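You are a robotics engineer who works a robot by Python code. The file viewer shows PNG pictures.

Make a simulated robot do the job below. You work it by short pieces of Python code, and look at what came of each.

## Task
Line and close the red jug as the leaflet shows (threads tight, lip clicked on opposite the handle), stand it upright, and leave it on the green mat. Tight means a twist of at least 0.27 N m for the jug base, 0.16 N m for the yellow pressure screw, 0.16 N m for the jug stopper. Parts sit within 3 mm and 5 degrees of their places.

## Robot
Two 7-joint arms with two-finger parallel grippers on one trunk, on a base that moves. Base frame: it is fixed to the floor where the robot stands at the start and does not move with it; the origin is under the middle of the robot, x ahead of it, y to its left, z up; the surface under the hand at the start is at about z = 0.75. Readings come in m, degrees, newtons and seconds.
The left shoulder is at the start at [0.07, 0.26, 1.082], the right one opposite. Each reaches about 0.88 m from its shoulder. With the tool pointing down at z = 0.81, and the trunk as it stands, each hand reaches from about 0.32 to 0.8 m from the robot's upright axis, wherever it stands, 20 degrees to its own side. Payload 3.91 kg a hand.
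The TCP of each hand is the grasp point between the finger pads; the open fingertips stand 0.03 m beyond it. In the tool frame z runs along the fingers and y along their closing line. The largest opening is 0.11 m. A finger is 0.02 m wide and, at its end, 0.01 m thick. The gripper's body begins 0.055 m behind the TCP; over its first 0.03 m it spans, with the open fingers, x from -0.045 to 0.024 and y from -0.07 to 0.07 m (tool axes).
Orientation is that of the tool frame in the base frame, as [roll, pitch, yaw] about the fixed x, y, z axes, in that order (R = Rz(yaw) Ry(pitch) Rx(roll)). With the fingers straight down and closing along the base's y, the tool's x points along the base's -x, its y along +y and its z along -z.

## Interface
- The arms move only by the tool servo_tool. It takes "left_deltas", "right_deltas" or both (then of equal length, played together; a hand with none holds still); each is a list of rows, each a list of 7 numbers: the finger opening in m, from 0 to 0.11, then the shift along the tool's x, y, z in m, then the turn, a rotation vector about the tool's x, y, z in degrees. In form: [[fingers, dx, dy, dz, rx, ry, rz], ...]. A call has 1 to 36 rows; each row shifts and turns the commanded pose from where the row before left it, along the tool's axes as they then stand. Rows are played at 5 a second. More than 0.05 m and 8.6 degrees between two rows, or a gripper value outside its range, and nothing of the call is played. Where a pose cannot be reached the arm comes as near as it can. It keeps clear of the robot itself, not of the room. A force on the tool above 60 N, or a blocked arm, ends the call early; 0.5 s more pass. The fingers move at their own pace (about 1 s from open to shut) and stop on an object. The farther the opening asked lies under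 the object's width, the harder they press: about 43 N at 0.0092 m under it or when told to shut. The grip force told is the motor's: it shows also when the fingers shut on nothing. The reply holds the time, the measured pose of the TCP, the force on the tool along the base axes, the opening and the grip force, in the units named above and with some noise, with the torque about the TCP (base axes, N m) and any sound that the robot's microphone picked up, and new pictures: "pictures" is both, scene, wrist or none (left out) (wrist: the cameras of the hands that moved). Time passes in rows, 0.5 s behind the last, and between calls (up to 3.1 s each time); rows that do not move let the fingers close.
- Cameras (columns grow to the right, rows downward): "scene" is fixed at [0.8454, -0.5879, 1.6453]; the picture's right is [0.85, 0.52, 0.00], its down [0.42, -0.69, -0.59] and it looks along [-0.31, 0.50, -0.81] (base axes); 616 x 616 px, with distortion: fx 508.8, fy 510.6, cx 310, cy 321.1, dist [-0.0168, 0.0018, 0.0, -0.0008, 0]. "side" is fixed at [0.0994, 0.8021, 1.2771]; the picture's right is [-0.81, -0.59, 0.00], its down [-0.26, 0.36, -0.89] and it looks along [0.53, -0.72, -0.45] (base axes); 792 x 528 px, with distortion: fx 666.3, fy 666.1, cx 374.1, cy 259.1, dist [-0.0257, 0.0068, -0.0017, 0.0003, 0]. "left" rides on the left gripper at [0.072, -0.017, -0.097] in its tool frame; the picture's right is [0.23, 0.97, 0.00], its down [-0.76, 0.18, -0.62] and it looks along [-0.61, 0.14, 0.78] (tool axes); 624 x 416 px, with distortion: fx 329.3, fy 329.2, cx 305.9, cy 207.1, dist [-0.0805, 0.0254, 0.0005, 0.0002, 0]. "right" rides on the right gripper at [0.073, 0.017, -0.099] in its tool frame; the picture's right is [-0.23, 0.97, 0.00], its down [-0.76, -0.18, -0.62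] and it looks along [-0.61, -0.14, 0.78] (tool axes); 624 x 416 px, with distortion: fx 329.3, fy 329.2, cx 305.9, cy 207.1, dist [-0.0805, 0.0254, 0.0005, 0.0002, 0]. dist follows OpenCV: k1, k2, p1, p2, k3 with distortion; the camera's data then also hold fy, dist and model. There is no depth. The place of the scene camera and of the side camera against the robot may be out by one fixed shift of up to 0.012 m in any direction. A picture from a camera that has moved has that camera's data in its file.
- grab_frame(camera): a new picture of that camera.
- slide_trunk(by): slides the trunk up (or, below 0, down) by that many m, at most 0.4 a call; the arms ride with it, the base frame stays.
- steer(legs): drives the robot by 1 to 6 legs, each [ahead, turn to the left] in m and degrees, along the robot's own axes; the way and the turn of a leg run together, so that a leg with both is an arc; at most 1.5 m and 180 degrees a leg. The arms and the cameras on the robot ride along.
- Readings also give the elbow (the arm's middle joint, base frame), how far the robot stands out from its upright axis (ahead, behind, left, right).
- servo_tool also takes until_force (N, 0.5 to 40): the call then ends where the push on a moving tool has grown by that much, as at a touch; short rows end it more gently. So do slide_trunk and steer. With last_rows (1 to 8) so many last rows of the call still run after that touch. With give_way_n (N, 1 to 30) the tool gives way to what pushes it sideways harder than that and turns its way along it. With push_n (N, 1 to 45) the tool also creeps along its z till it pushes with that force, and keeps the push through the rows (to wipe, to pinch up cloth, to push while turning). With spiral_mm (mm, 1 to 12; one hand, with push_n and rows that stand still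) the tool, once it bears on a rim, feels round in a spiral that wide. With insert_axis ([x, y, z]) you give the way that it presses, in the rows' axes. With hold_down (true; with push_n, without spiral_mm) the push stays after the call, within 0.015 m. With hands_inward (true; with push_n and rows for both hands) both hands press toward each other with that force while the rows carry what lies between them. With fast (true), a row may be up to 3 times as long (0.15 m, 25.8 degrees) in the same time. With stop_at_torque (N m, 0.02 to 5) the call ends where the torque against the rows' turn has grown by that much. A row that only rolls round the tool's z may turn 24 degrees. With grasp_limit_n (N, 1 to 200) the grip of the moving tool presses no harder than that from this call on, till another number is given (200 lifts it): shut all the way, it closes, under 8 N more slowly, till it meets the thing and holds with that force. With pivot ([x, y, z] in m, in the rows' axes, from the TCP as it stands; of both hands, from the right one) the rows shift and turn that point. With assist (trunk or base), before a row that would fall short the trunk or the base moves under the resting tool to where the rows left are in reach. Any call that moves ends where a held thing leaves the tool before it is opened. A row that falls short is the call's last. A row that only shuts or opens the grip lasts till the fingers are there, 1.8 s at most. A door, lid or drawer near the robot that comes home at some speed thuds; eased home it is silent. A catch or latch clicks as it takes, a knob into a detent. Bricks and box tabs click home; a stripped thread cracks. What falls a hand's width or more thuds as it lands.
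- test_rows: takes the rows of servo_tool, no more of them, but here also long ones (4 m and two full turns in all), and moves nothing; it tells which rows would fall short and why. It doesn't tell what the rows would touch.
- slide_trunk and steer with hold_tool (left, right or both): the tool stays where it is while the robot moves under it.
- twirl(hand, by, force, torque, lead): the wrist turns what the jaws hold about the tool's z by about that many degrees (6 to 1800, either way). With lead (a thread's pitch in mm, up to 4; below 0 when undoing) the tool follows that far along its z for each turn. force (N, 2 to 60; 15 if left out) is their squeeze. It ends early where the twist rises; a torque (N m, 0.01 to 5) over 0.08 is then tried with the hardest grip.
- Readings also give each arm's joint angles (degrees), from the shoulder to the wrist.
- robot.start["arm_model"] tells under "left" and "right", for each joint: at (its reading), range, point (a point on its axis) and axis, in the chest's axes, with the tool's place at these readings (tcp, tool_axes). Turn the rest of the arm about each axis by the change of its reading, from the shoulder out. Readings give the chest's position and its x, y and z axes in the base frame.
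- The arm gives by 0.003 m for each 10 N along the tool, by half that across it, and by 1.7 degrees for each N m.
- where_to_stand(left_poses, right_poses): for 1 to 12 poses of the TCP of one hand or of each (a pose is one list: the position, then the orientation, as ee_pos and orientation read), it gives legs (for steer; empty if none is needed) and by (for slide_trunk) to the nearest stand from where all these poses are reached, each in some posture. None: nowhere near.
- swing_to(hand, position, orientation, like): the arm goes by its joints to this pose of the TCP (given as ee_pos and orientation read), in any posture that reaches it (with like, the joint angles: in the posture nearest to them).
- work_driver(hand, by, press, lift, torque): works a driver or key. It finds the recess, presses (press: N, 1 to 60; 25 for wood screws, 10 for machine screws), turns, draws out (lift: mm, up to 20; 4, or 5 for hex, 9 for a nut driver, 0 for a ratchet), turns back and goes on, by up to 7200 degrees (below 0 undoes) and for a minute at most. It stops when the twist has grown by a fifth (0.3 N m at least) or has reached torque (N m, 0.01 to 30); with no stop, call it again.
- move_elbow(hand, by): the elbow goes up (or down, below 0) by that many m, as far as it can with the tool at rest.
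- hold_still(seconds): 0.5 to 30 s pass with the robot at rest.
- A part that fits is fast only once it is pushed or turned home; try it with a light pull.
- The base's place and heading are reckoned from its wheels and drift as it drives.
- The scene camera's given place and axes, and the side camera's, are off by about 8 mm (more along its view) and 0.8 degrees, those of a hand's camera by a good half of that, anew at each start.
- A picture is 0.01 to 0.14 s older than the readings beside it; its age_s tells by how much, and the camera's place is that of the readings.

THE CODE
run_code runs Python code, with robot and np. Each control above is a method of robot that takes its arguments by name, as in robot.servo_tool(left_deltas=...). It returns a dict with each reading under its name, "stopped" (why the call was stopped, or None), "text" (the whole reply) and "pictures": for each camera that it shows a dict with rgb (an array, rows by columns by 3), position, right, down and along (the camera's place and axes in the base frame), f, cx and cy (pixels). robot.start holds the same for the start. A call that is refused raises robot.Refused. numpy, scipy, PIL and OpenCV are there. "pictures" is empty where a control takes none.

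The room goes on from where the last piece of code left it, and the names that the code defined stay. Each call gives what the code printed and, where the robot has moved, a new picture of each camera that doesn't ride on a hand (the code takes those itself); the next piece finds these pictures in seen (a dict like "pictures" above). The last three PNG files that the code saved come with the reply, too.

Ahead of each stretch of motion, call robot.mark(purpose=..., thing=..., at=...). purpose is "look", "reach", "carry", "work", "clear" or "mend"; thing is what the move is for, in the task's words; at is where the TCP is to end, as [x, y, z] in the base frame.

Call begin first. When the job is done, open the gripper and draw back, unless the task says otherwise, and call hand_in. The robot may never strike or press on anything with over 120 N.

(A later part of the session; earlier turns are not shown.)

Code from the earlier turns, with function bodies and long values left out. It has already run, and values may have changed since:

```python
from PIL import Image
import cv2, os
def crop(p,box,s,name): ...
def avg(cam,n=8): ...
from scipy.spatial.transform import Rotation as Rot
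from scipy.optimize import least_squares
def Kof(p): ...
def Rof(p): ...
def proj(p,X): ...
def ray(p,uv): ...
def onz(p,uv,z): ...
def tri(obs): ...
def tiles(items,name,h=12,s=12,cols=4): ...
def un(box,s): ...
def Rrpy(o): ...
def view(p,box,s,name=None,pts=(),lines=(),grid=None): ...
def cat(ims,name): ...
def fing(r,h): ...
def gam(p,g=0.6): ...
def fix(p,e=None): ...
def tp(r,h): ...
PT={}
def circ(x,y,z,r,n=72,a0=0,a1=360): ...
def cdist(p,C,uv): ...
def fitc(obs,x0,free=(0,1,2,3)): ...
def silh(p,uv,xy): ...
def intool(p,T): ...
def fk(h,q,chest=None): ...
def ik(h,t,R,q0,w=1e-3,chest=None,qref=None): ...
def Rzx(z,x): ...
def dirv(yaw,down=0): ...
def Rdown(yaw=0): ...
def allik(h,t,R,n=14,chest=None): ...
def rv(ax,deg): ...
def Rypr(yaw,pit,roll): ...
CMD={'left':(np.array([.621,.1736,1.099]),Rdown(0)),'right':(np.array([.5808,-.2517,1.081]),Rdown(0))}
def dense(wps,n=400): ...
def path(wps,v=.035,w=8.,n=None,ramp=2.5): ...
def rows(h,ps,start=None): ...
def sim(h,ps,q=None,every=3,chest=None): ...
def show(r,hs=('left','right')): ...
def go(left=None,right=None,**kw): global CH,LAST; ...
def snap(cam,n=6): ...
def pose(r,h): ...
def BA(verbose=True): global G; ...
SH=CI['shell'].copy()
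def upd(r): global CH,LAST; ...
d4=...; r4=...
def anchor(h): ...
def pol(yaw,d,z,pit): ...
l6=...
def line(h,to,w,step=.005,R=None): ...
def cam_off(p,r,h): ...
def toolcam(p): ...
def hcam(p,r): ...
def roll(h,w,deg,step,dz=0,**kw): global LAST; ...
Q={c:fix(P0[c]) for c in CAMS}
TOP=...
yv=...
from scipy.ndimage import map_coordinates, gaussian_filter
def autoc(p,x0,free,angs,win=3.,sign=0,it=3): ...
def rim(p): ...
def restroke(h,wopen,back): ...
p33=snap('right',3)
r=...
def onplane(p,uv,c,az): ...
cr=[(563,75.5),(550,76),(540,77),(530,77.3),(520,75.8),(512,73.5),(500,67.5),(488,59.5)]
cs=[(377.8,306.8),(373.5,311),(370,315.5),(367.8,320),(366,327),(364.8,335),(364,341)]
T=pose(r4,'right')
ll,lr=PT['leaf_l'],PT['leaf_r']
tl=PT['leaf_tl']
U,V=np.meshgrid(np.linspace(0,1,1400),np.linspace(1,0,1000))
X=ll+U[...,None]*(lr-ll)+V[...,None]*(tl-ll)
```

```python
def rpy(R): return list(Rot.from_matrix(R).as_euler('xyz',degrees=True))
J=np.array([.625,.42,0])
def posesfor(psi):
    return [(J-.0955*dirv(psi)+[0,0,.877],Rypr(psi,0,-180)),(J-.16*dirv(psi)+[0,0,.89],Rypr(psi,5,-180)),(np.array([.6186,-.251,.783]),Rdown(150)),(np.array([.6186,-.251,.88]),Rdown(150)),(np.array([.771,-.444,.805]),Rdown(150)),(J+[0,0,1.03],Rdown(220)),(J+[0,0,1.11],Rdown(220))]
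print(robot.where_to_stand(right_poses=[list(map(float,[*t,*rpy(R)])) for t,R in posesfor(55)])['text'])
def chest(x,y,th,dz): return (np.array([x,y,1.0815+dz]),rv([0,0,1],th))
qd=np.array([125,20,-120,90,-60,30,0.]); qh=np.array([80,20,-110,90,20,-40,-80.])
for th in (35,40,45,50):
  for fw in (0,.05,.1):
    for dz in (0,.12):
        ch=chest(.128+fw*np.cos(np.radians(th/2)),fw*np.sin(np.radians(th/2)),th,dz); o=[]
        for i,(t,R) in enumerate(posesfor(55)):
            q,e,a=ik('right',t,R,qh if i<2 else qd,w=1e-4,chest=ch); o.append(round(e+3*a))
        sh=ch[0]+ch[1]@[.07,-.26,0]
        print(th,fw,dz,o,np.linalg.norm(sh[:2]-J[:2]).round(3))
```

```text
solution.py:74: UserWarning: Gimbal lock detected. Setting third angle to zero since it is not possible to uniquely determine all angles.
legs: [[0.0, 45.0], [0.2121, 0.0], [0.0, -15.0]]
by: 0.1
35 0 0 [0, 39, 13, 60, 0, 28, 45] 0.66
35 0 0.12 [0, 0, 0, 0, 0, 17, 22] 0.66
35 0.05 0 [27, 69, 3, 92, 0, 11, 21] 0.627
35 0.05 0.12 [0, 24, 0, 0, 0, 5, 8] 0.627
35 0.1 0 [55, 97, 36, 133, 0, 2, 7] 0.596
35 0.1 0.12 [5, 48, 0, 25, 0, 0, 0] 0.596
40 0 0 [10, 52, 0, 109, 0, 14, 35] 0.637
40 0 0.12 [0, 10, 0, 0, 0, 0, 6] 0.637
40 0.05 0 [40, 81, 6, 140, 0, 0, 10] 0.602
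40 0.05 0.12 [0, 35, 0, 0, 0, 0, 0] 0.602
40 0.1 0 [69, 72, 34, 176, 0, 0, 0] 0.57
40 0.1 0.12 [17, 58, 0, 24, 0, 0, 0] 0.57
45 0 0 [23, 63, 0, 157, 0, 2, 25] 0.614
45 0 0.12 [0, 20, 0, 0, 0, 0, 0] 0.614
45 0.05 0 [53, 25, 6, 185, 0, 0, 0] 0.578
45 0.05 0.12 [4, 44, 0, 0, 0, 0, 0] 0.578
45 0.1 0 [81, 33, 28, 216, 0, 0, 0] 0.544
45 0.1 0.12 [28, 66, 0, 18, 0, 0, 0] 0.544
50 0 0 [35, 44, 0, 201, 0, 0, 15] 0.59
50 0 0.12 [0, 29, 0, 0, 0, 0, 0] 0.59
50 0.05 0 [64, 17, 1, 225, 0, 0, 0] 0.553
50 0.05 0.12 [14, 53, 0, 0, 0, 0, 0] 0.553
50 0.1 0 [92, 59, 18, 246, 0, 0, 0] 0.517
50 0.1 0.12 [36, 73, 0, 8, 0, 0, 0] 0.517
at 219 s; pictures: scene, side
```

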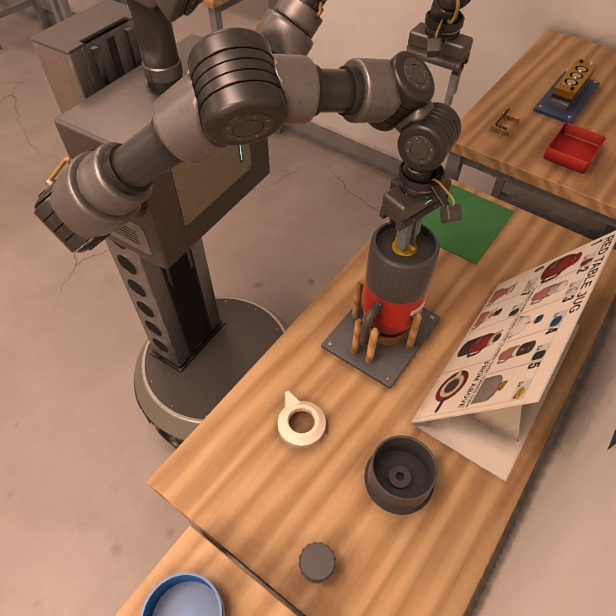

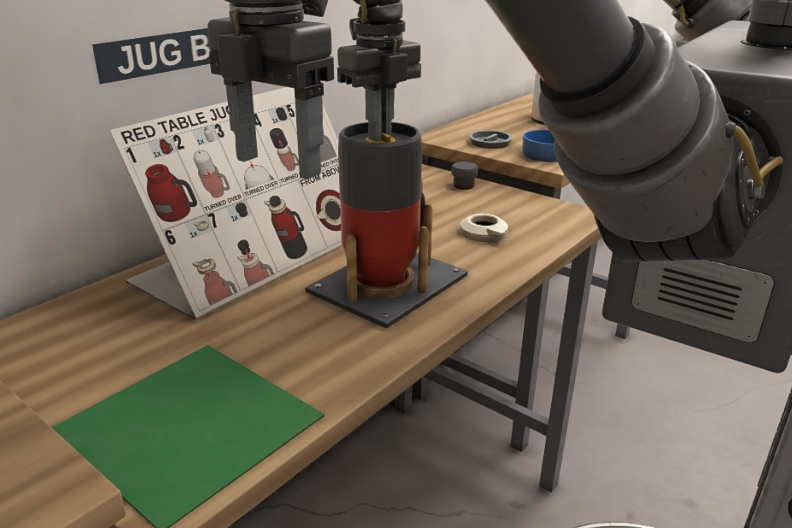

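```python
t0,R0=CMD['right']; y0=np.degrees(np.arctan2(-R0[1,0],-R0[0,0])); C=np.array([.6503,.0378,0]); az=85.7
def hp(rad,z,pit=0,w=.05): return [*(C-rad*dirv(az))[:2],z,az,pit,0,w]
ps=path([[*t0,y0,90,0,.03],[t0[0],t0[1],1.06,y0,90,0,.03],[.645,-.07,1.065,130,72,0,.05],[.637,-.135,.985,98,35,0,.05],hp(.145,.905)],w=8.2)
ps1=path([hp(.145,.905),hp(.0955,.886)],n=3)
print(len(ps),robot.test_rows(right_deltas=rows('right',ps+ps1))['text']); q=sim('right',ps+ps1)
ch=chest(.128,.001,0,.12)
g1=C-.0955*dirv(az)+[0,0,1.031]; e1=np.array([.735,-.05,1.04])-.0955*dirv(20)
pf=path([[*g1,az,0,0,0],[*e1,20,0,-180,0]],w=7)
print(len(pf)); q=sim('right',pf,q,chest=ch)
ch=chest(.128,.001,45,.12)
for psi in (65,55):
    sim('right',path([[*(np.array([.593,.394,1.04])-.0955*dirv(65)),65,0,-180,0],[*(J-.0955*dirv(psi)+[0,0,.877]),psi,0,-180,0]]),q,chest=ch)
```

```text
19 every row is in reach
0 [0.651 0.038 1.037] [ 135.  -12. -125.   77.  -55.   53.   21.] 0.0 0.0 [ 0.47 -0.16  1.33  0.59  0.04  1.27]
3 [ 0.648 -0.012  1.064] [ 135.   -4. -124.   79.  -59.   58.   27.] 0.0 0.0 [ 0.47 -0.21  1.34  0.61 -0.02  1.3 ]
6 [ 0.645 -0.075  1.065] [ 130.   13. -116.   85.  -61.   56.   43.] 0.0 0.0 [ 0.49 -0.32  1.32  0.63 -0.13  1.3 ]
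9 [ 0.64  -0.116  1.034] [ 119.   32. -106.   96.  -53.   48.   61.] 0.0 0.0 [ 0.5  -0.43  1.24  0.64 -0.25  1.25]
12 [ 0.637 -0.135  0.985] [103.  48. -98. 106. -37.  37.  72.] 0.0 0.0 [ 0.47 -0.52  1.14  0.62 -0.34  1.14]
15 [ 0.638 -0.124  0.936] [ 82.  54. -94. 109. -12.  30.  72.] 0.0 0.0 [ 0.45 -0.54  1.05  0.6  -0.37  1.01]
18 [ 0.639 -0.107  0.905] [ 68.  51. -92. 106.   4.  31.  68.] 0.0 0.0 [ 0.44 -0.53  0.99  0.58 -0.36  0.92]
21 [ 0.643 -0.057  0.886] [ 66.  44. -93. 104.   4.  26.  67.] 0.0 0.0 [ 0.47 -0.5   0.97  0.59 -0.31  0.9 ]
30
0 [ 0.643 -0.058  1.031] [ 69.  45. -92. 107.   3.  24.  68.] 0.0 0.0 [ 0.47 -0.51  1.1   0.59 -0.32  1.04]
3 [ 0.643 -0.06   1.032] [ 69.  47. -93. 111.   7.  15.  51.] 0.0 0.0 [ 0.46 -0.51  1.1   0.57 -0.32  1.04]
6 [ 0.644 -0.063  1.033] [ 68.  48. -94. 116.  11.   5.  30.] 0.0 0.0 [ 0.45 -0.52  1.09  0.55 -0.31  1.04]
9 [ 0.644 -0.065  1.034] [ 67.  48. -95. 120.  15.  -5.   8.] 0.0 0.0 [ 0.45 -0.52  1.09  0.53 -0.31  1.03]
12 [ 0.644 -0.068  1.035] [ 65.  48. -96. 124.  19. -14. -15.] 0.0 0.0 [ 0.45 -0.52  1.08  0.52 -0.3   1.03]
15 [ 0.644 -0.071  1.036] [ 62.  46. -96. 127.  25. -24. -40.] 0.0 0.0 [ 0.45 -0.51  1.07  0.5  -0.29  1.02]
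18 [ 0.645 -0.074  1.037] [ 58.  44. -94. 130.  32. -33. -68.] 0.0 0.0 [ 0.45 -0.5   1.05  0.48 -0.27  1.01]
21 [ 0.645 -0.076  1.038] [  53.   40.  -91.  132.   42.  -41. -100.] 0.0 0.0 [ 0.44 -0.48  1.02  0.46 -0.25  1.  ]
24 [ 0.645 -0.079  1.039] [  46.   34.  -86.  133.   54.  -46. -136.] 0.0 0.0 [ 0.44 -0.45  0.97  0.44 -0.21  0.99]
27 [ 0.645 -0.082  1.04 ] [   1.  -18.   -2.  134.  -28.  -49. -172.] 0.2 0.2 [ 0.24 -0.14  0.84  0.42 -0.18  0.98]
29 [ 0.645 -0.083  1.04 ] [   3.  -23.    6.  135.  -41.  -50. -172.] 4.5 2.7 [ 0.25 -0.11  0.85  0.43 -0.19  0.99]
0 [0.554 0.308 1.034] [   2.  -23.    6.  134.  -41.  -49. -172.] 4.9 2.9 [0.29 0.   0.85 0.47 0.08 0.98]
3 [0.569 0.32  0.959] [  51.   27. -109.  119.   81.  -40. -164.] 0.0 0.0 [ 0.65 -0.05  0.98  0.48  0.09  0.91]
6 [0.583 0.333 0.883] [  49.   26. -112.  104.   75.  -33. -148.] 0.0 0.0 [ 0.64 -0.05  0.96  0.5   0.09  0.85]
7 [0.585 0.333 0.877] [  48.   26. -112.  102.   74.  -33. -146.] 0.0 0.0 [ 0.64 -0.05  0.96  0.5   0.09  0.84]
0 [0.553 0.309 1.034] [   2.  -23.    6.  134.  -41.  -49. -172.] 5.4 3.3 [0.29 0.   0.85 0.47 0.08 0.98]
3 [0.561 0.325 0.959] [  46.   23. -102.  118.   84.  -40. -172.] 1.9 0.9 [ 0.63 -0.04  0.95  0.45  0.1   0.91]
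6 [0.57  0.341 0.883] [  40.   19. -102.  101.   83.  -35. -163.] 0.0 0.0 [ 0.59 -0.03  0.92  0.44  0.12  0.84]
7 [0.57  0.342 0.877] [  40.   18. -102.  100.   82.  -35. -162.] 0.0 0.0 [ 0.59 -0.03  0.91  0.44  0.13  0.83]
at 219 s; pictures: scene, side
```

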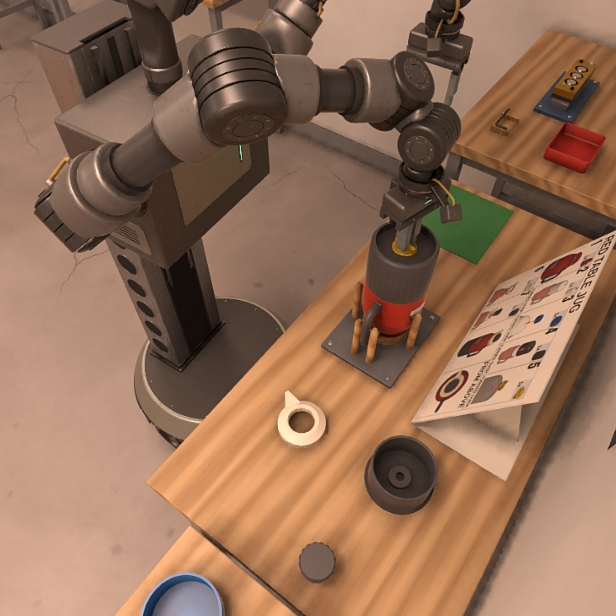

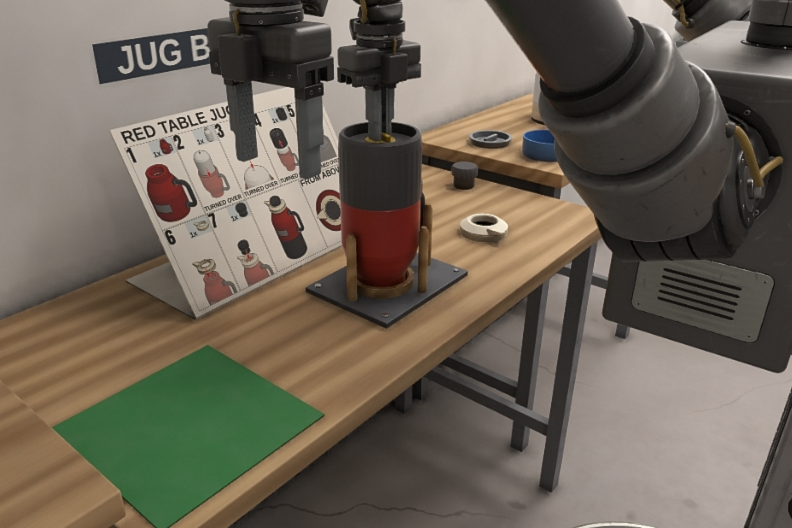

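```python
robot.mark(purpose='clear',thing='yellow pressure screw',at=[t0[0],t0[1],1.06])
r=go(right=[(t0,R0,.03)])
robot.mark(purpose='reach',thing='red jug (handle)',at=hp(.0955,.886)[:3])
r=go(right=ps); r34=r
p34=snap('right'); s34=snap('scene'); d34=snap('side'); H=hcam(p34,r34); print(cam_off(p34,r34,'right'))
def handle(c,az,flip=None):
    pts=np.array([(.06,.890),(.075,.8905),(.086,.890),(.093,.887),(.098,.879),(.10,.868),(.10,.82)])
    return np.r_[c[:2],0]+pts[:,:1]*dirv(az)+pts[:,1:]*[0,0,1]
view(gam(H,.8),(140,0,460,260),3.6,'a.png',grid=10,lines=[handle(C,az+180),circ(*C[:2],.911,.0603)])
cat([view(gam(fix(s34),.8),(320,210,450,390),5,lines=[handle(C,az+180),circ(*TOP)]),view(gam(fix(d34),.8),(325,100,485,280),5,lines=[handle(C,az+180),circ(*TOP)])],'b.png')
```

```text
t 219.9 stopped: None
right [0.6508 0.0383 1.03  ] [-180.0, 0.1, -19.8] err mm [0.  0.3 0. ] deg [ 0.   0.1 -0.1] 
   F [0.9, -0.4, 0.5] M [-0.04, -0.02, 0.01] w 0.0297 grip 0.0 q [134.2, -12.0, -124.6, 77.0, -54.7, 51.6, 21.7]
{'left_mean force': [0.23, -0.09, -0.36], 'right_mean force': [-0.12, -0.23, 0.59], "right joints allow a turn about the tool's z of": [160.0, -80.0]}
t 224.1 stopped: None
right [ 0.6388 -0.1077  0.9043] [-40.4, 89.8, 45.3] err mm [-0.6 -0.9 -0.7] deg [ 0.1 -0.1  0. ] 
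   F [0.7, 0.2, -0.6] M [-0.01, 0.01, 0.02] w 0.0489 grip 0.0 q [66.8, 50.8, -90.0, 106.4, 2.0, 30.5, 67.7]
{"right joints allow a turn about the tool's z of": [110.0, -250.0]}
(array([ 73.2,  15.5, -96.4]), array([-0.17, -0.06, -0.02]))
at 224 s; pictures: scene, side, a.png, b.png
```

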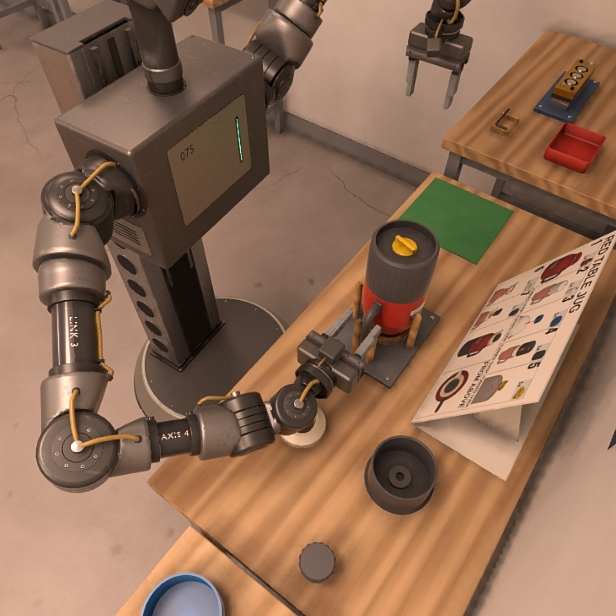

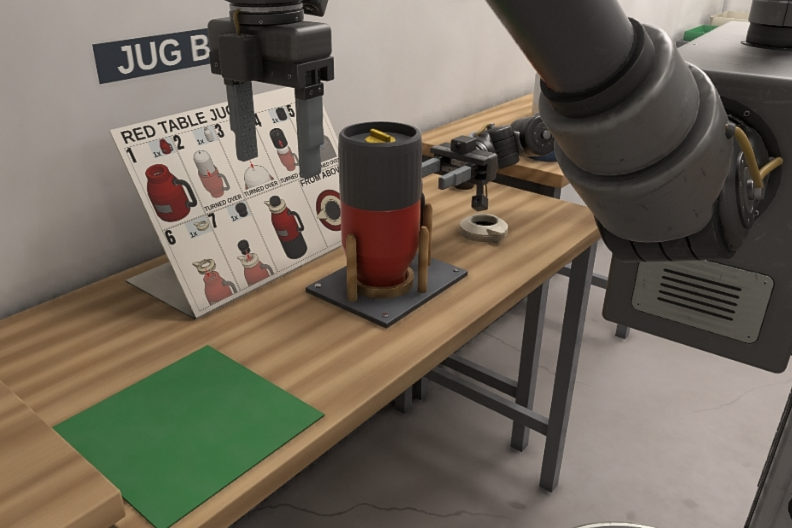

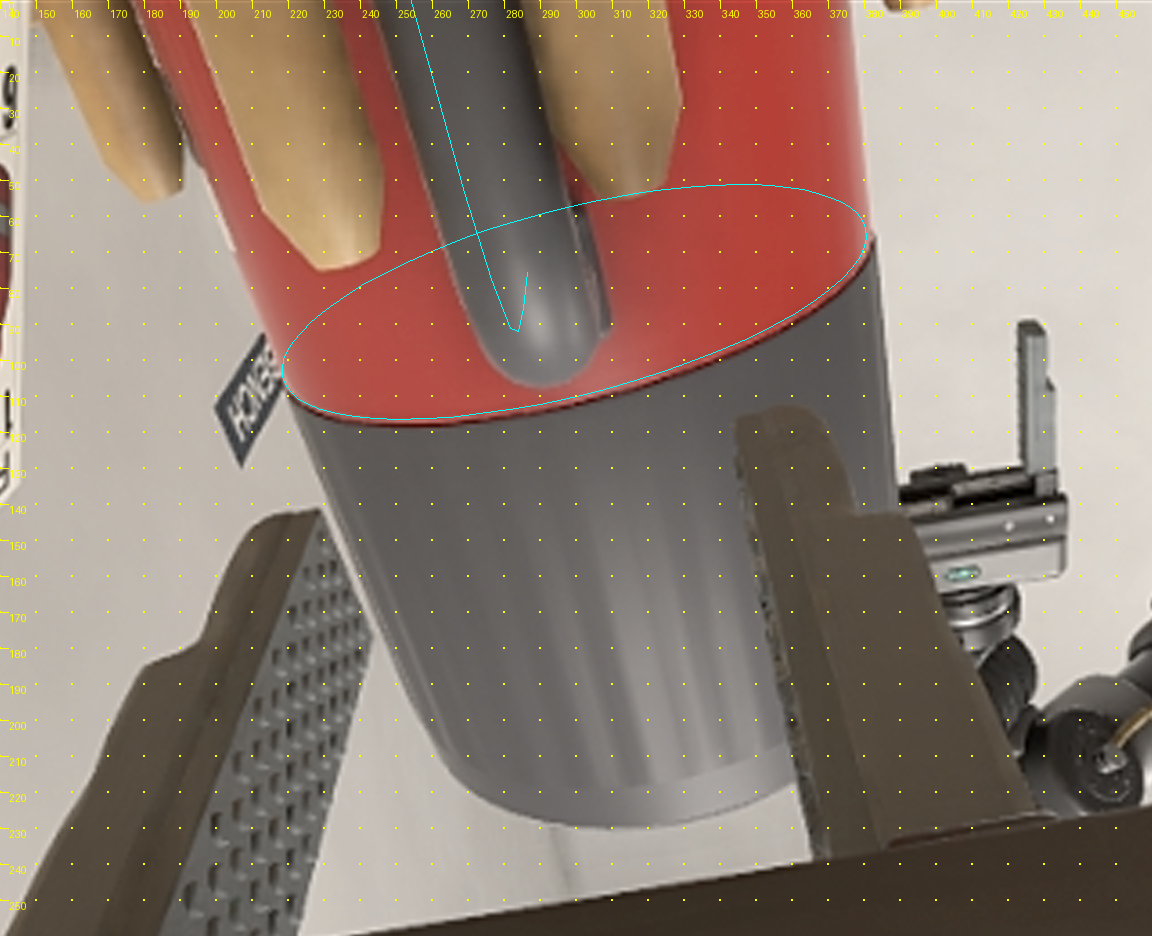

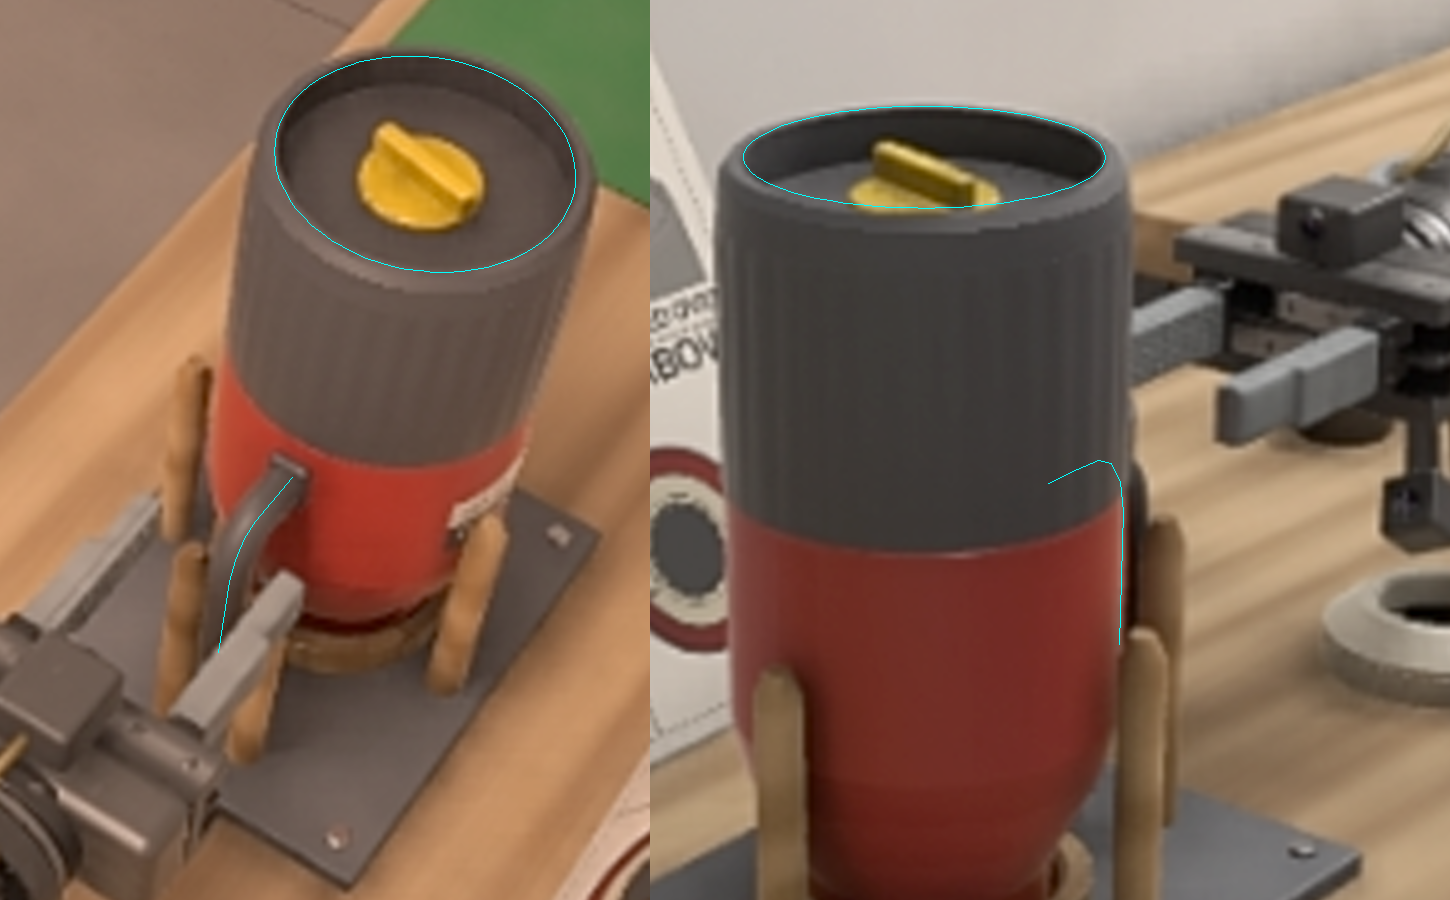

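```python
c,e=fitc([(H,[(220,110),(232,116),(255,118.3),(290,113.5),(330,102),(360,88),(378,74),(382,66)])],[*C[:2],.911,.0603],(0,1,2)); print(c,e)
def oncyl(p,uv,c,r):
    out=[]
    for d in ray(p,uv):
        o=p['position'][:2]-c[:2]; A=d[:2]@d[:2]; B=o@d[:2]; t=(-B-np.sqrt(B*B-A*(o@o-r*r)))/A; X=p['position']+t*d; out.append([*X,np.degrees(np.arctan2(X[1]-c[1],X[0]-c[0]))])
    return np.array(out)
print(oncyl(H,[(255,40),(293,40),(274,40),(283.7,70)],c,.10))
print(oncyl(H,[(236,72),(315.5,52.5)],c,.0995))
```

```text
[0.65   0.0344 0.9102 0.0603] 0.41
[[   0.646    -0.0655    0.861   -92.2567]
 [   0.6314   -0.0638    0.8646 -100.6929]
 [   0.6387   -0.0649    0.8628  -96.4811]
 [   0.6379   -0.0649    0.8751  -96.9023]]
[[   0.6582   -0.0647    0.8717  -85.2569]
 [   0.6238   -0.0616    0.8717 -105.2459]]
at 224 s; pictures: none, as the robot has not moved
```

```python
t0=CMD['right'][0]; az=83.7; g=np.array([.6399,-.0585,.8868])
r=go(right=path([[*t0,85.7,0,0,.05],[.6385,-.085,.890,84.2,0,0,.042],[*g,az,0,0,.036]],v=.015)); r35=r
p35=snap('right',3); s35=snap('scene',3)
cat([view(gam(hcam(p35,r35),.8),(160,40,440,260),3,grid=10),view(gam(fix(s35),.8),(320,270,420,370),6.5)],'a.png')
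```

```text
t 225.8 stopped: None
right [ 0.6392 -0.0574  0.8863] [-5.7, 89.8, 78.1] err mm [-0.7  1.1 -0.5] deg [ 0.2 -0.   0.1] 
   F [-0.3, 0.3, -0.2] M [-0.02, 0.0, 0.01] w 0.0376 grip 0.2 q [64.0, 44.7, -89.7, 106.4, 2.9, 22.8, 65.4]
{"right joints allow a turn about the tool's z of": [110.0, -250.0]}
at 226 s; pictures: scene, side, a.png
```

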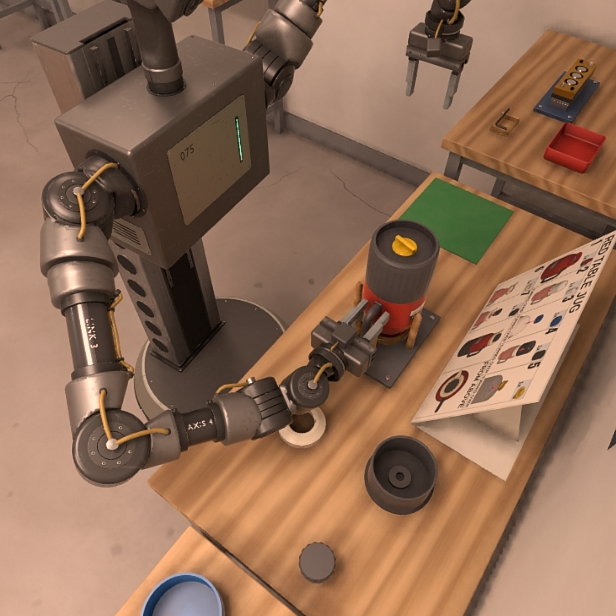

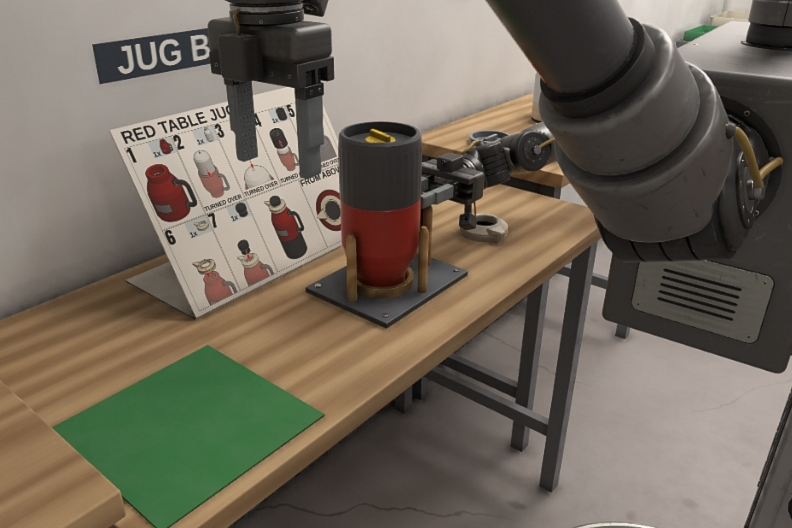

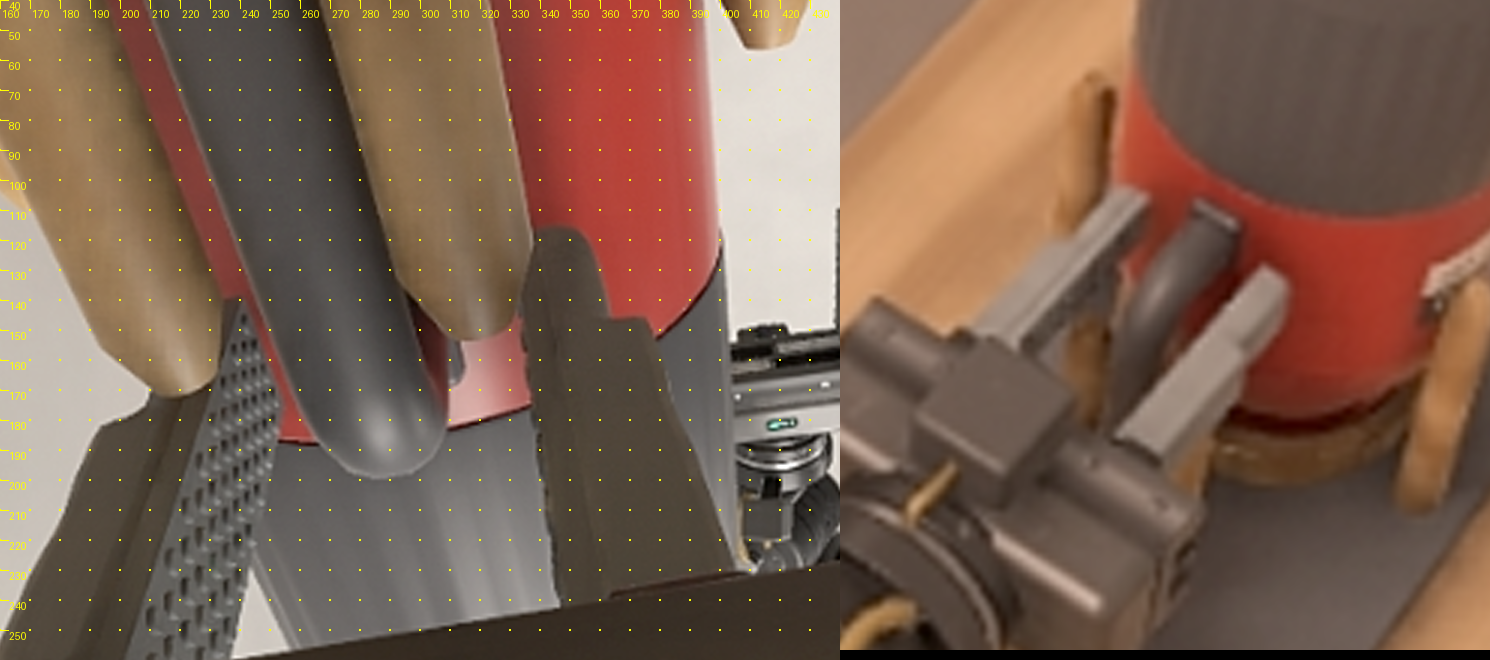

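```python
t0,R0=CMD['right']; g=t0+[.0008,0,0]
r=go(right=[(g,R0,.036),(g,R0,0.)],grasp_limit_n=200); r36=r
p36=snap('right',3); d36=snap('side',3)
if .012<r['right_width']<.022 and np.linalg.norm(r['right_force'])<15:
    robot.mark(purpose='carry',thing='red jug',at=list(J-.0955*dirv(80)+[0,0,.877]))
    r=go(right=path([[*g,az,0,0,0],[*(g+[0,0,.025]),az,0,0,0]],v=.008,ramp=2)); r37=r
    p37=snap('right',3); d37=snap('side',3); s37=snap('scene',3)
    cat([view(gam(toolcam(p36),.8),(160,20,440,260),2.6,grid=20),view(gam(toolcam(p37),.8),(160,20,440,260),2.6,grid=20)],'a.png')
    Ls=[circ(*TOP[:2],TOP[2]+.025,TOP[3])]
    cat([view(gam(fix(s37),.8),(320,190,450,390),4,lines=Ls),view(gam(fix(d37),.8),(325,90,485,310),4,lines=Ls)],'b.png')
```

```text
t 226.7 stopped: None
right [ 0.6405 -0.0584  0.8857] [-3.9, 89.9, 80.0] err mm [-0.2  0.1 -1.1] deg [ 0.1 -0.   0.2] 
   F [-0.1, 0.2, 0.2] M [-0.05, -0.02, 0.04] w 0.0159 grip 42.8 q [64.0, 44.5, -89.7, 106.1, 2.8, 22.9, 65.4]
{"right joints allow a turn about the tool's z of": [110.0, -250.0]}
t 228.2 stopped: None
right [ 0.6401 -0.0584  0.9098] [-164.2, 89.4, -80.1] err mm [-0.6  0.1 -2. ] deg [-0.6 -0.1  0.4] 
   F [1.5, 2.3, -8.5] M [-0.52, -0.04, 0.32] w 0.0159 grip 43.1 q [67.6, 45.4, -90.2, 108.5, 2.0, 21.3, 68.1]
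{"right joints allow a turn about the tool's z of": [110.0, -250.0]}
at 228 s; pictures: scene, side, a.png, b.png
```

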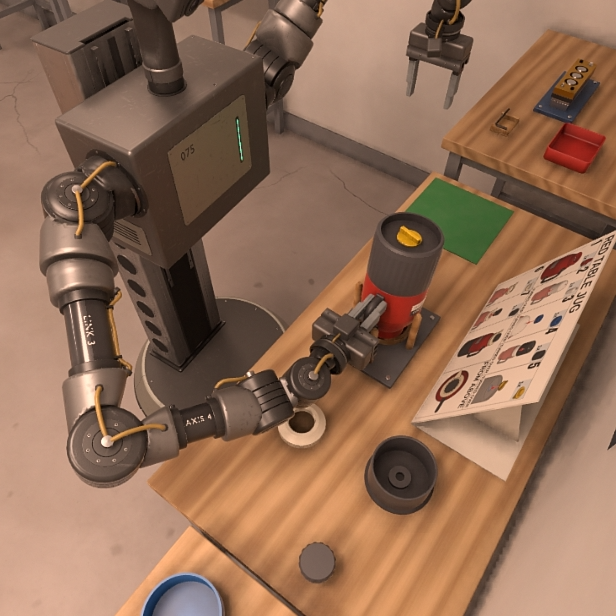

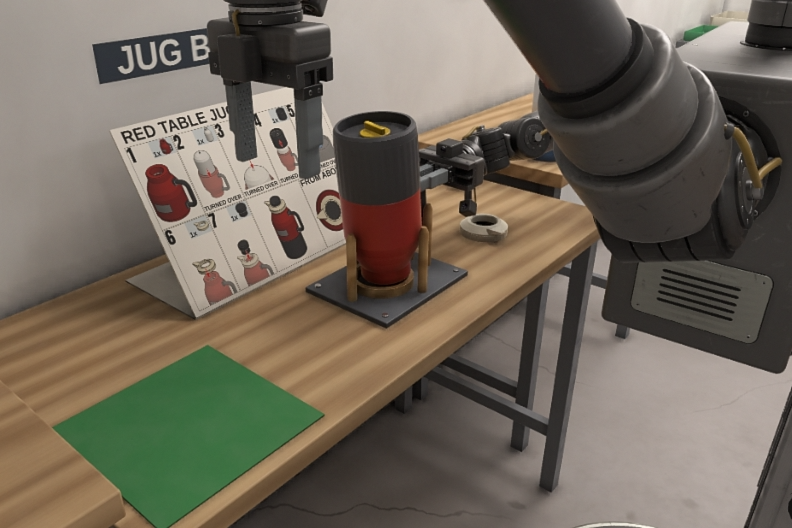

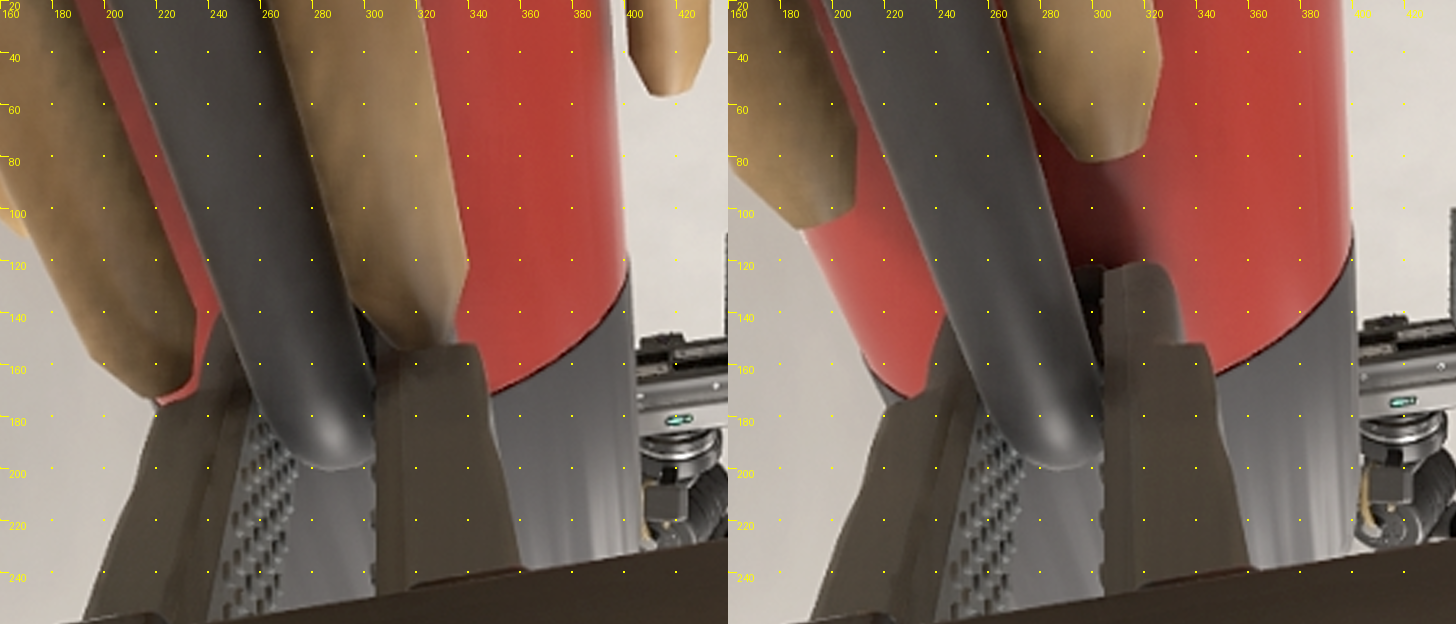

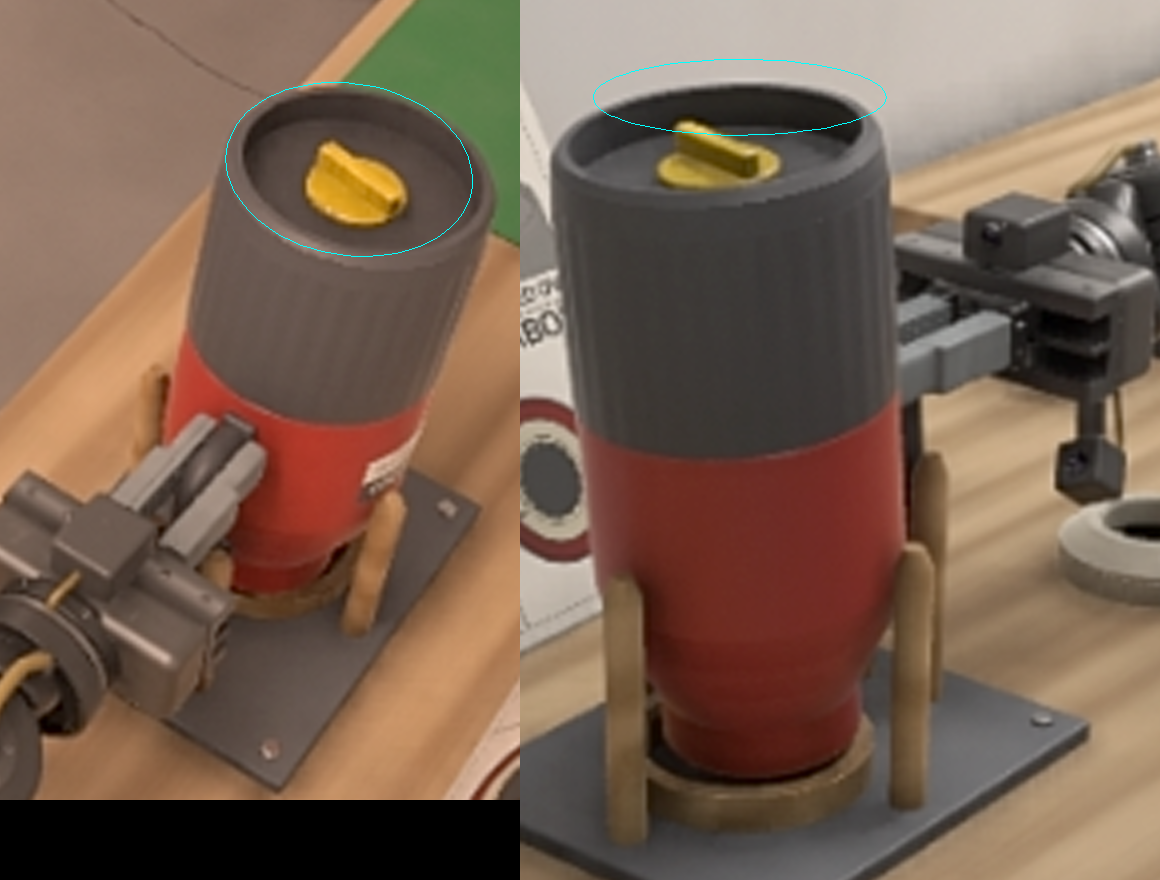

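```python
def jugR(x): return Rot.from_rotvec([x[3],x[4],0]).as_matrix()
def jc(x,dz,r,angs=None):
    a=np.radians(np.linspace(0,360,121) if angs is None else np.array(angs,float)); return x[:3]+np.c_[r*np.cos(a),r*np.sin(a),np.full(len(a),dz)]@jugR(x).T
def edges(p,U,N,win,sign=0):
    im=gaussian_filter(p['rgb'].astype(float),(.6,.6,0)); s=np.arange(-win,win+.01,.1); pts=[]
    for ui,ni in zip(U,N):
        smp=lambda o:np.array([map_coordinates(im[...,c],[ui[1]+(s+o)*ni[1],ui[0]+(s+o)*ni[0]],order=1) for c in range(3)])
        gr=smp(.6)-smp(-.6); sc_=np.linalg.norm(gr,axis=0) if sign==0 else sign*gr.sum(0); pts.append(ui+s[np.argmax(sc_)]*ni)
    return np.array(pts)
f1=lambda X,Y:(320+X/4,190+Y/4); f2=lambda X,Y:(325+(X-520)/4,90+Y/4)
SS,DD=fix(s37),fix(d37)
ob=[(SS,0,.0524,[f1(243,158),f1(340,90),f1(487,190),f1(380,257)]),(DD,0,.0524,[f2(570,152),f2(720,90),f2(863,128),f2(715,191)]),(SS,-.0985,.0603,[f1(190,335),f1(260,410),f1(340,426),f1(420,405)]),(DD,-.0985,.0603,[f2(585,433),f2(720,460),f2(850,432),f2(895,403)])]
def fitj(ob,x0):
    s=least_squares(lambda x:np.concatenate([cdist(p,jc(x,dz,r),uv) for p,dz,r,uv in ob]),x0,x_scale=.001,loss='soft_l1',f_scale=.5); return s.x,np.sqrt(np.mean(s.fun**2))
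x,e=fitj(ob,np.r_[TOP[:2],1.028,-.07,0]); print(x,np.degrees(x[3:]),e)
def refine(x,spec,win=2):
    ob=[]
    for p,dz,r,angs,sg in spec:
        angs=np.array(list(angs),float); U=proj(p,jc(x,dz,r,angs)); T=proj(p,jc(x,dz,r,angs+1))-U; N=np.c_[T[:,1],-T[:,0]]; N/=np.linalg.norm(N,axis=1,keepdims=True)
        N*=np.sign(((U-proj(p,jc(x,dz,0,[0])))*N).sum(1))[:,None]; ob.append((p,dz,r,edges(p,U,N,win,sg)))
    return fitj(ob,x)
for k in range(2): x,e=refine(x,[(SS,0,.0524,range(0,360,15),1),(DD,0,.0524,range(-160,50,15),1),(SS,-.0985,.0603,range(-75,0,10),0),(DD,-.0985,.0603,range(60,200,10),0)]); print(x,np.degrees(x[3:]),e)
JX=x.copy()
Ls=[jc(x,0,.0524),jc(x,-.0985,.0603),jc(x,-.2495,.04),jc(x,-.2295,.04)]
cat([view(gam(SS,.8),(320,190,450,390),4.5,lines=Ls),view(gam(DD,.8),(325,90,445,310),4.5,lines=Ls)],'b.png')
```

```text
[ 0.6534  0.05    1.0217 -0.0865  0.0202] [-4.9535  1.159 ] 0.7868120508135966
[ 0.6532  0.0506  1.0234 -0.0953  0.0107] [-5.4614  0.6139] 0.4531704430499208
[ 0.6533  0.0508  1.0234 -0.0993  0.0094] [-5.6886  0.5403] 0.6695994755491355
at 228 s; pictures: b.png
```

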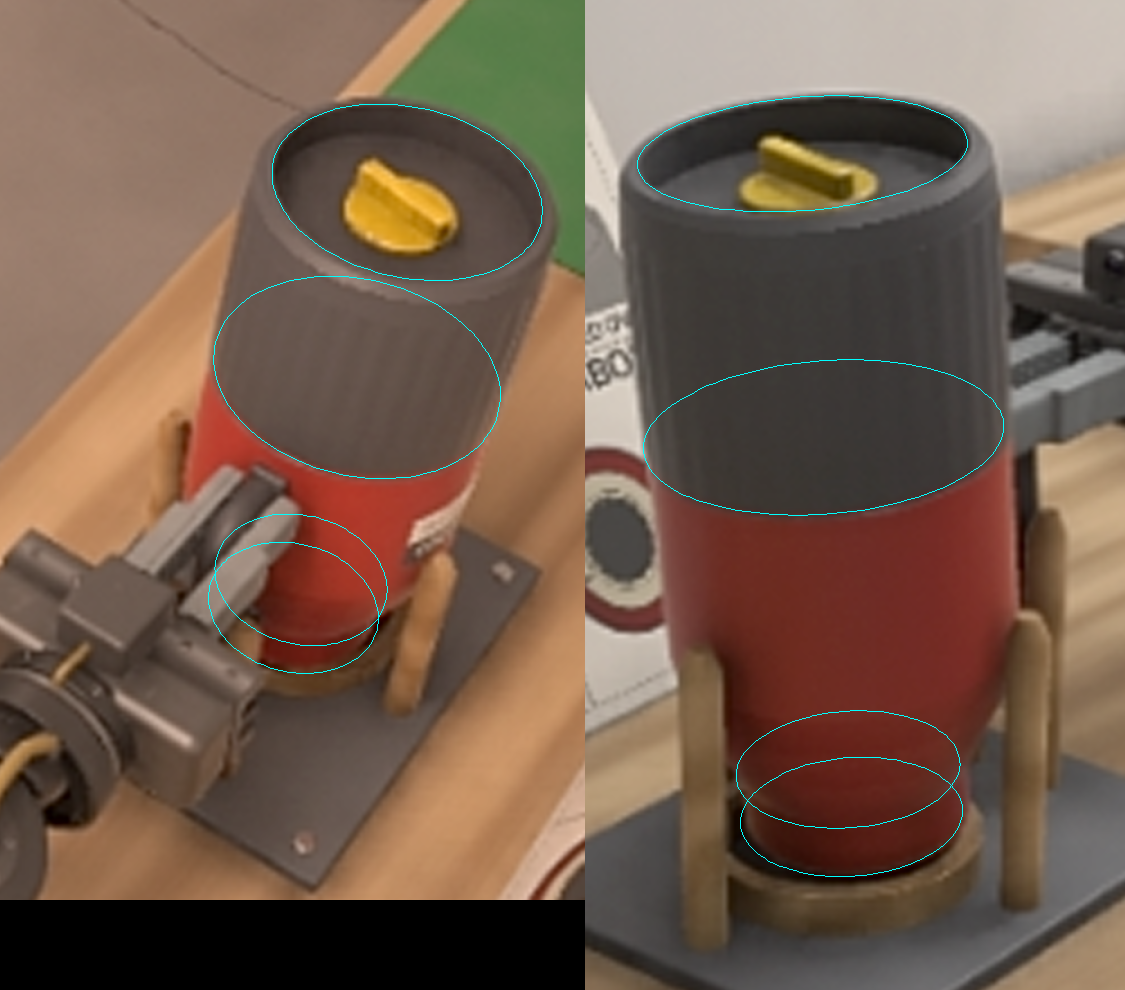

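```python
t0,R0=CMD['left']; yl=np.degrees(np.arctan2(-R0[1,0],-R0[0,0])); Rg=Rypr(80,95.7,0); up=-Rg[:,2]
gL=JX[:3]+.0148*up+[.0005,.0003,0]; pre=gL+.025*up
ps=path([[*t0,yl,90,0,.074],[.635,.12,1.095,82,94,0,.074],[*pre,80,95.7,0,.074]],v=.03)
t=robot.test_rows(left_deltas=rows('left',ps+[(gL,Rg,.074)]))['text']; print(t)
for p in ps[-6:]: print(p[0])
if t.startswith('every'):
    robot.mark(purpose='mend',thing='red jug',at=list(gL))
    r=go(left=ps); show(r,['right']); r38=r
    l38=snap('left'); c,e=autoc(toolcam(l38),[0,0,.0398,.0524],(0,1,2),list(range(-60,61,10))+list(range(140,221,10)),win=6,sign=1); print(c,e)
    view(gam(toolcam(l38),.7),(170,20,440,260),4,'a.png',lines=[circ(*c)])
```

```text
every row is in reach
[0.6256 0.1473 1.0962]
[0.6346 0.1213 1.0951]
[0.6427 0.096  1.0882]
[0.6495 0.0731 1.0746]
[0.6533 0.0596 1.0658]
[0.6545 0.055  1.063 ]
t 231.5 stopped: None
left [0.6529 0.0527 1.0641] [-180.0, -5.6, -100.4] err mm [-1.6 -2.3  1.1] deg [ 0.1 -0.  -0.4] 
   F [-0.8, 0.8, 0.0] M [-0.02, -0.01, 0.0] w 0.0734 grip 0.1 q [135.1, 5.1, -118.9, 86.9, -61.3, 47.8, -106.0]
{"left joints allow a turn about the tool's z of": [80.0, -280.0]}
t 231.5 stopped: None
right [ 0.6399 -0.0578  0.9098] [-142.6, 89.6, -58.3] err mm [-0.8  0.7 -2. ] deg [-0.3 -0.2  0.6] 
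   F [-0.5, 1.2, -6.7] M [-0.49, -0.03, 0.37] w 0.0153 grip 43.3 q [67.5, 45.4, -90.2, 108.4, 2.2, 21.4, 68.0]
{"left joints allow a turn about the tool's z of": [80.0, -280.0]}
[-0.0005 -0.0015  0.0363  0.0524] 1.39
at 232 s; pictures: scene, side, a.png
```

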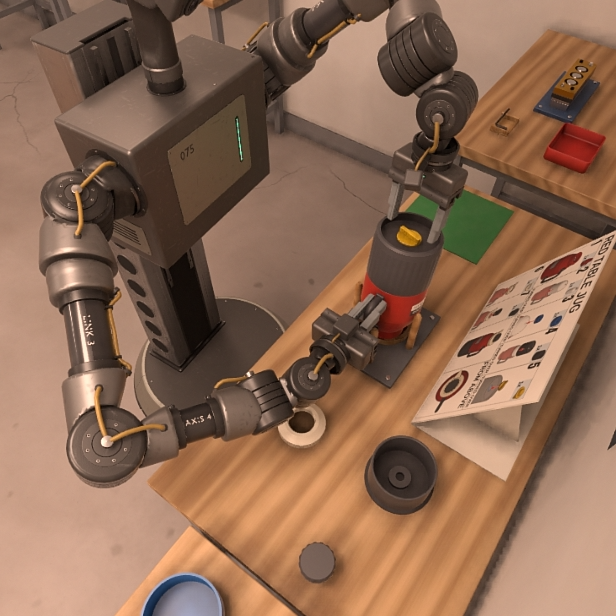

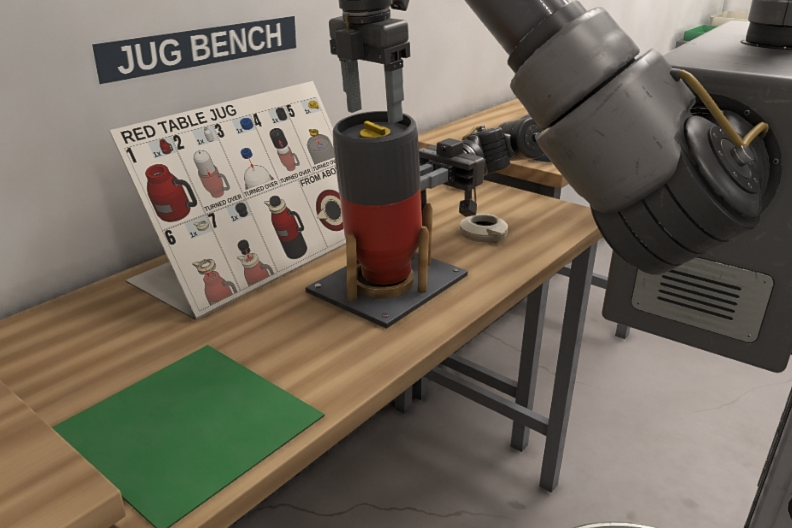

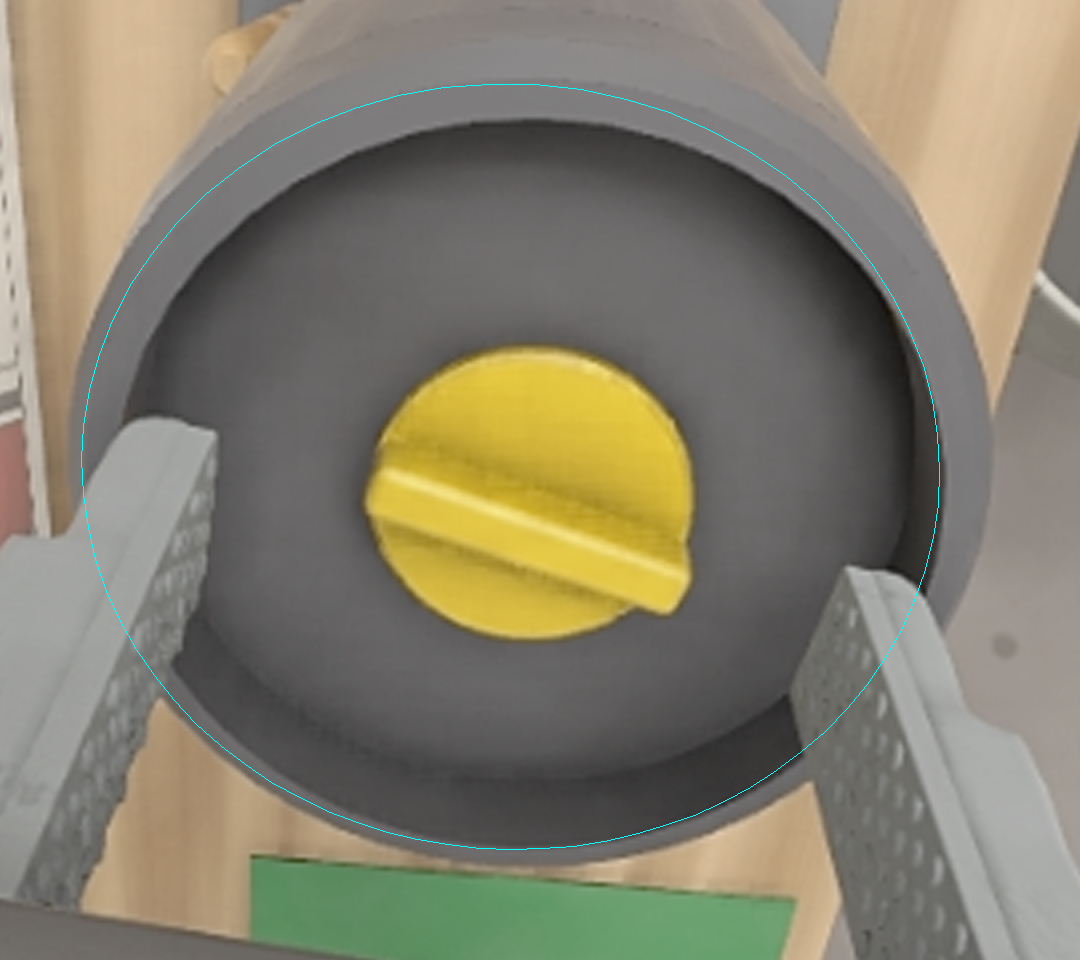

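```python
c,e=fitc([(toolcam(l38),[(303,50),(265,56.5),(235,74),(213,99),(202,122),(340,57),(372,77),(394,103),(405,135),(402,165),(303,232.5),(265,226.5),(235,211),(214,188),(340,226.5),(368,210)])],[0,0,.04,.0524],(0,1,2)); print(c,e)
c,e=autoc(toolcam(l38),c,(0,1,2),list(range(-60,61,10))+list(range(140,221,10)),win=2.5,sign=1); print(c,e)
SS,DD=fix(snap('scene',3)),fix(snap('side',3)); x=JX
Ls=[jc(x,0,.0524),jc(x,-.0985,.0603),jc(x,-.2495,.04)]
cat([view(gam(SS,.8),(320,190,450,390),4.5,lines=Ls),view(gam(DD,.8),(325,90,445,310),4.5,lines=Ls)],'b.png')
view(gam(toolcam(l38),.7),(170,20,440,260),3,'a.png',lines=[circ(*c)])
```

```text
[-0.0049  0.0018  0.0414  0.0524] 0.73
[-0.0043  0.0019  0.0412  0.0524] 0.28
at 232 s; pictures: b.png, a.png
```

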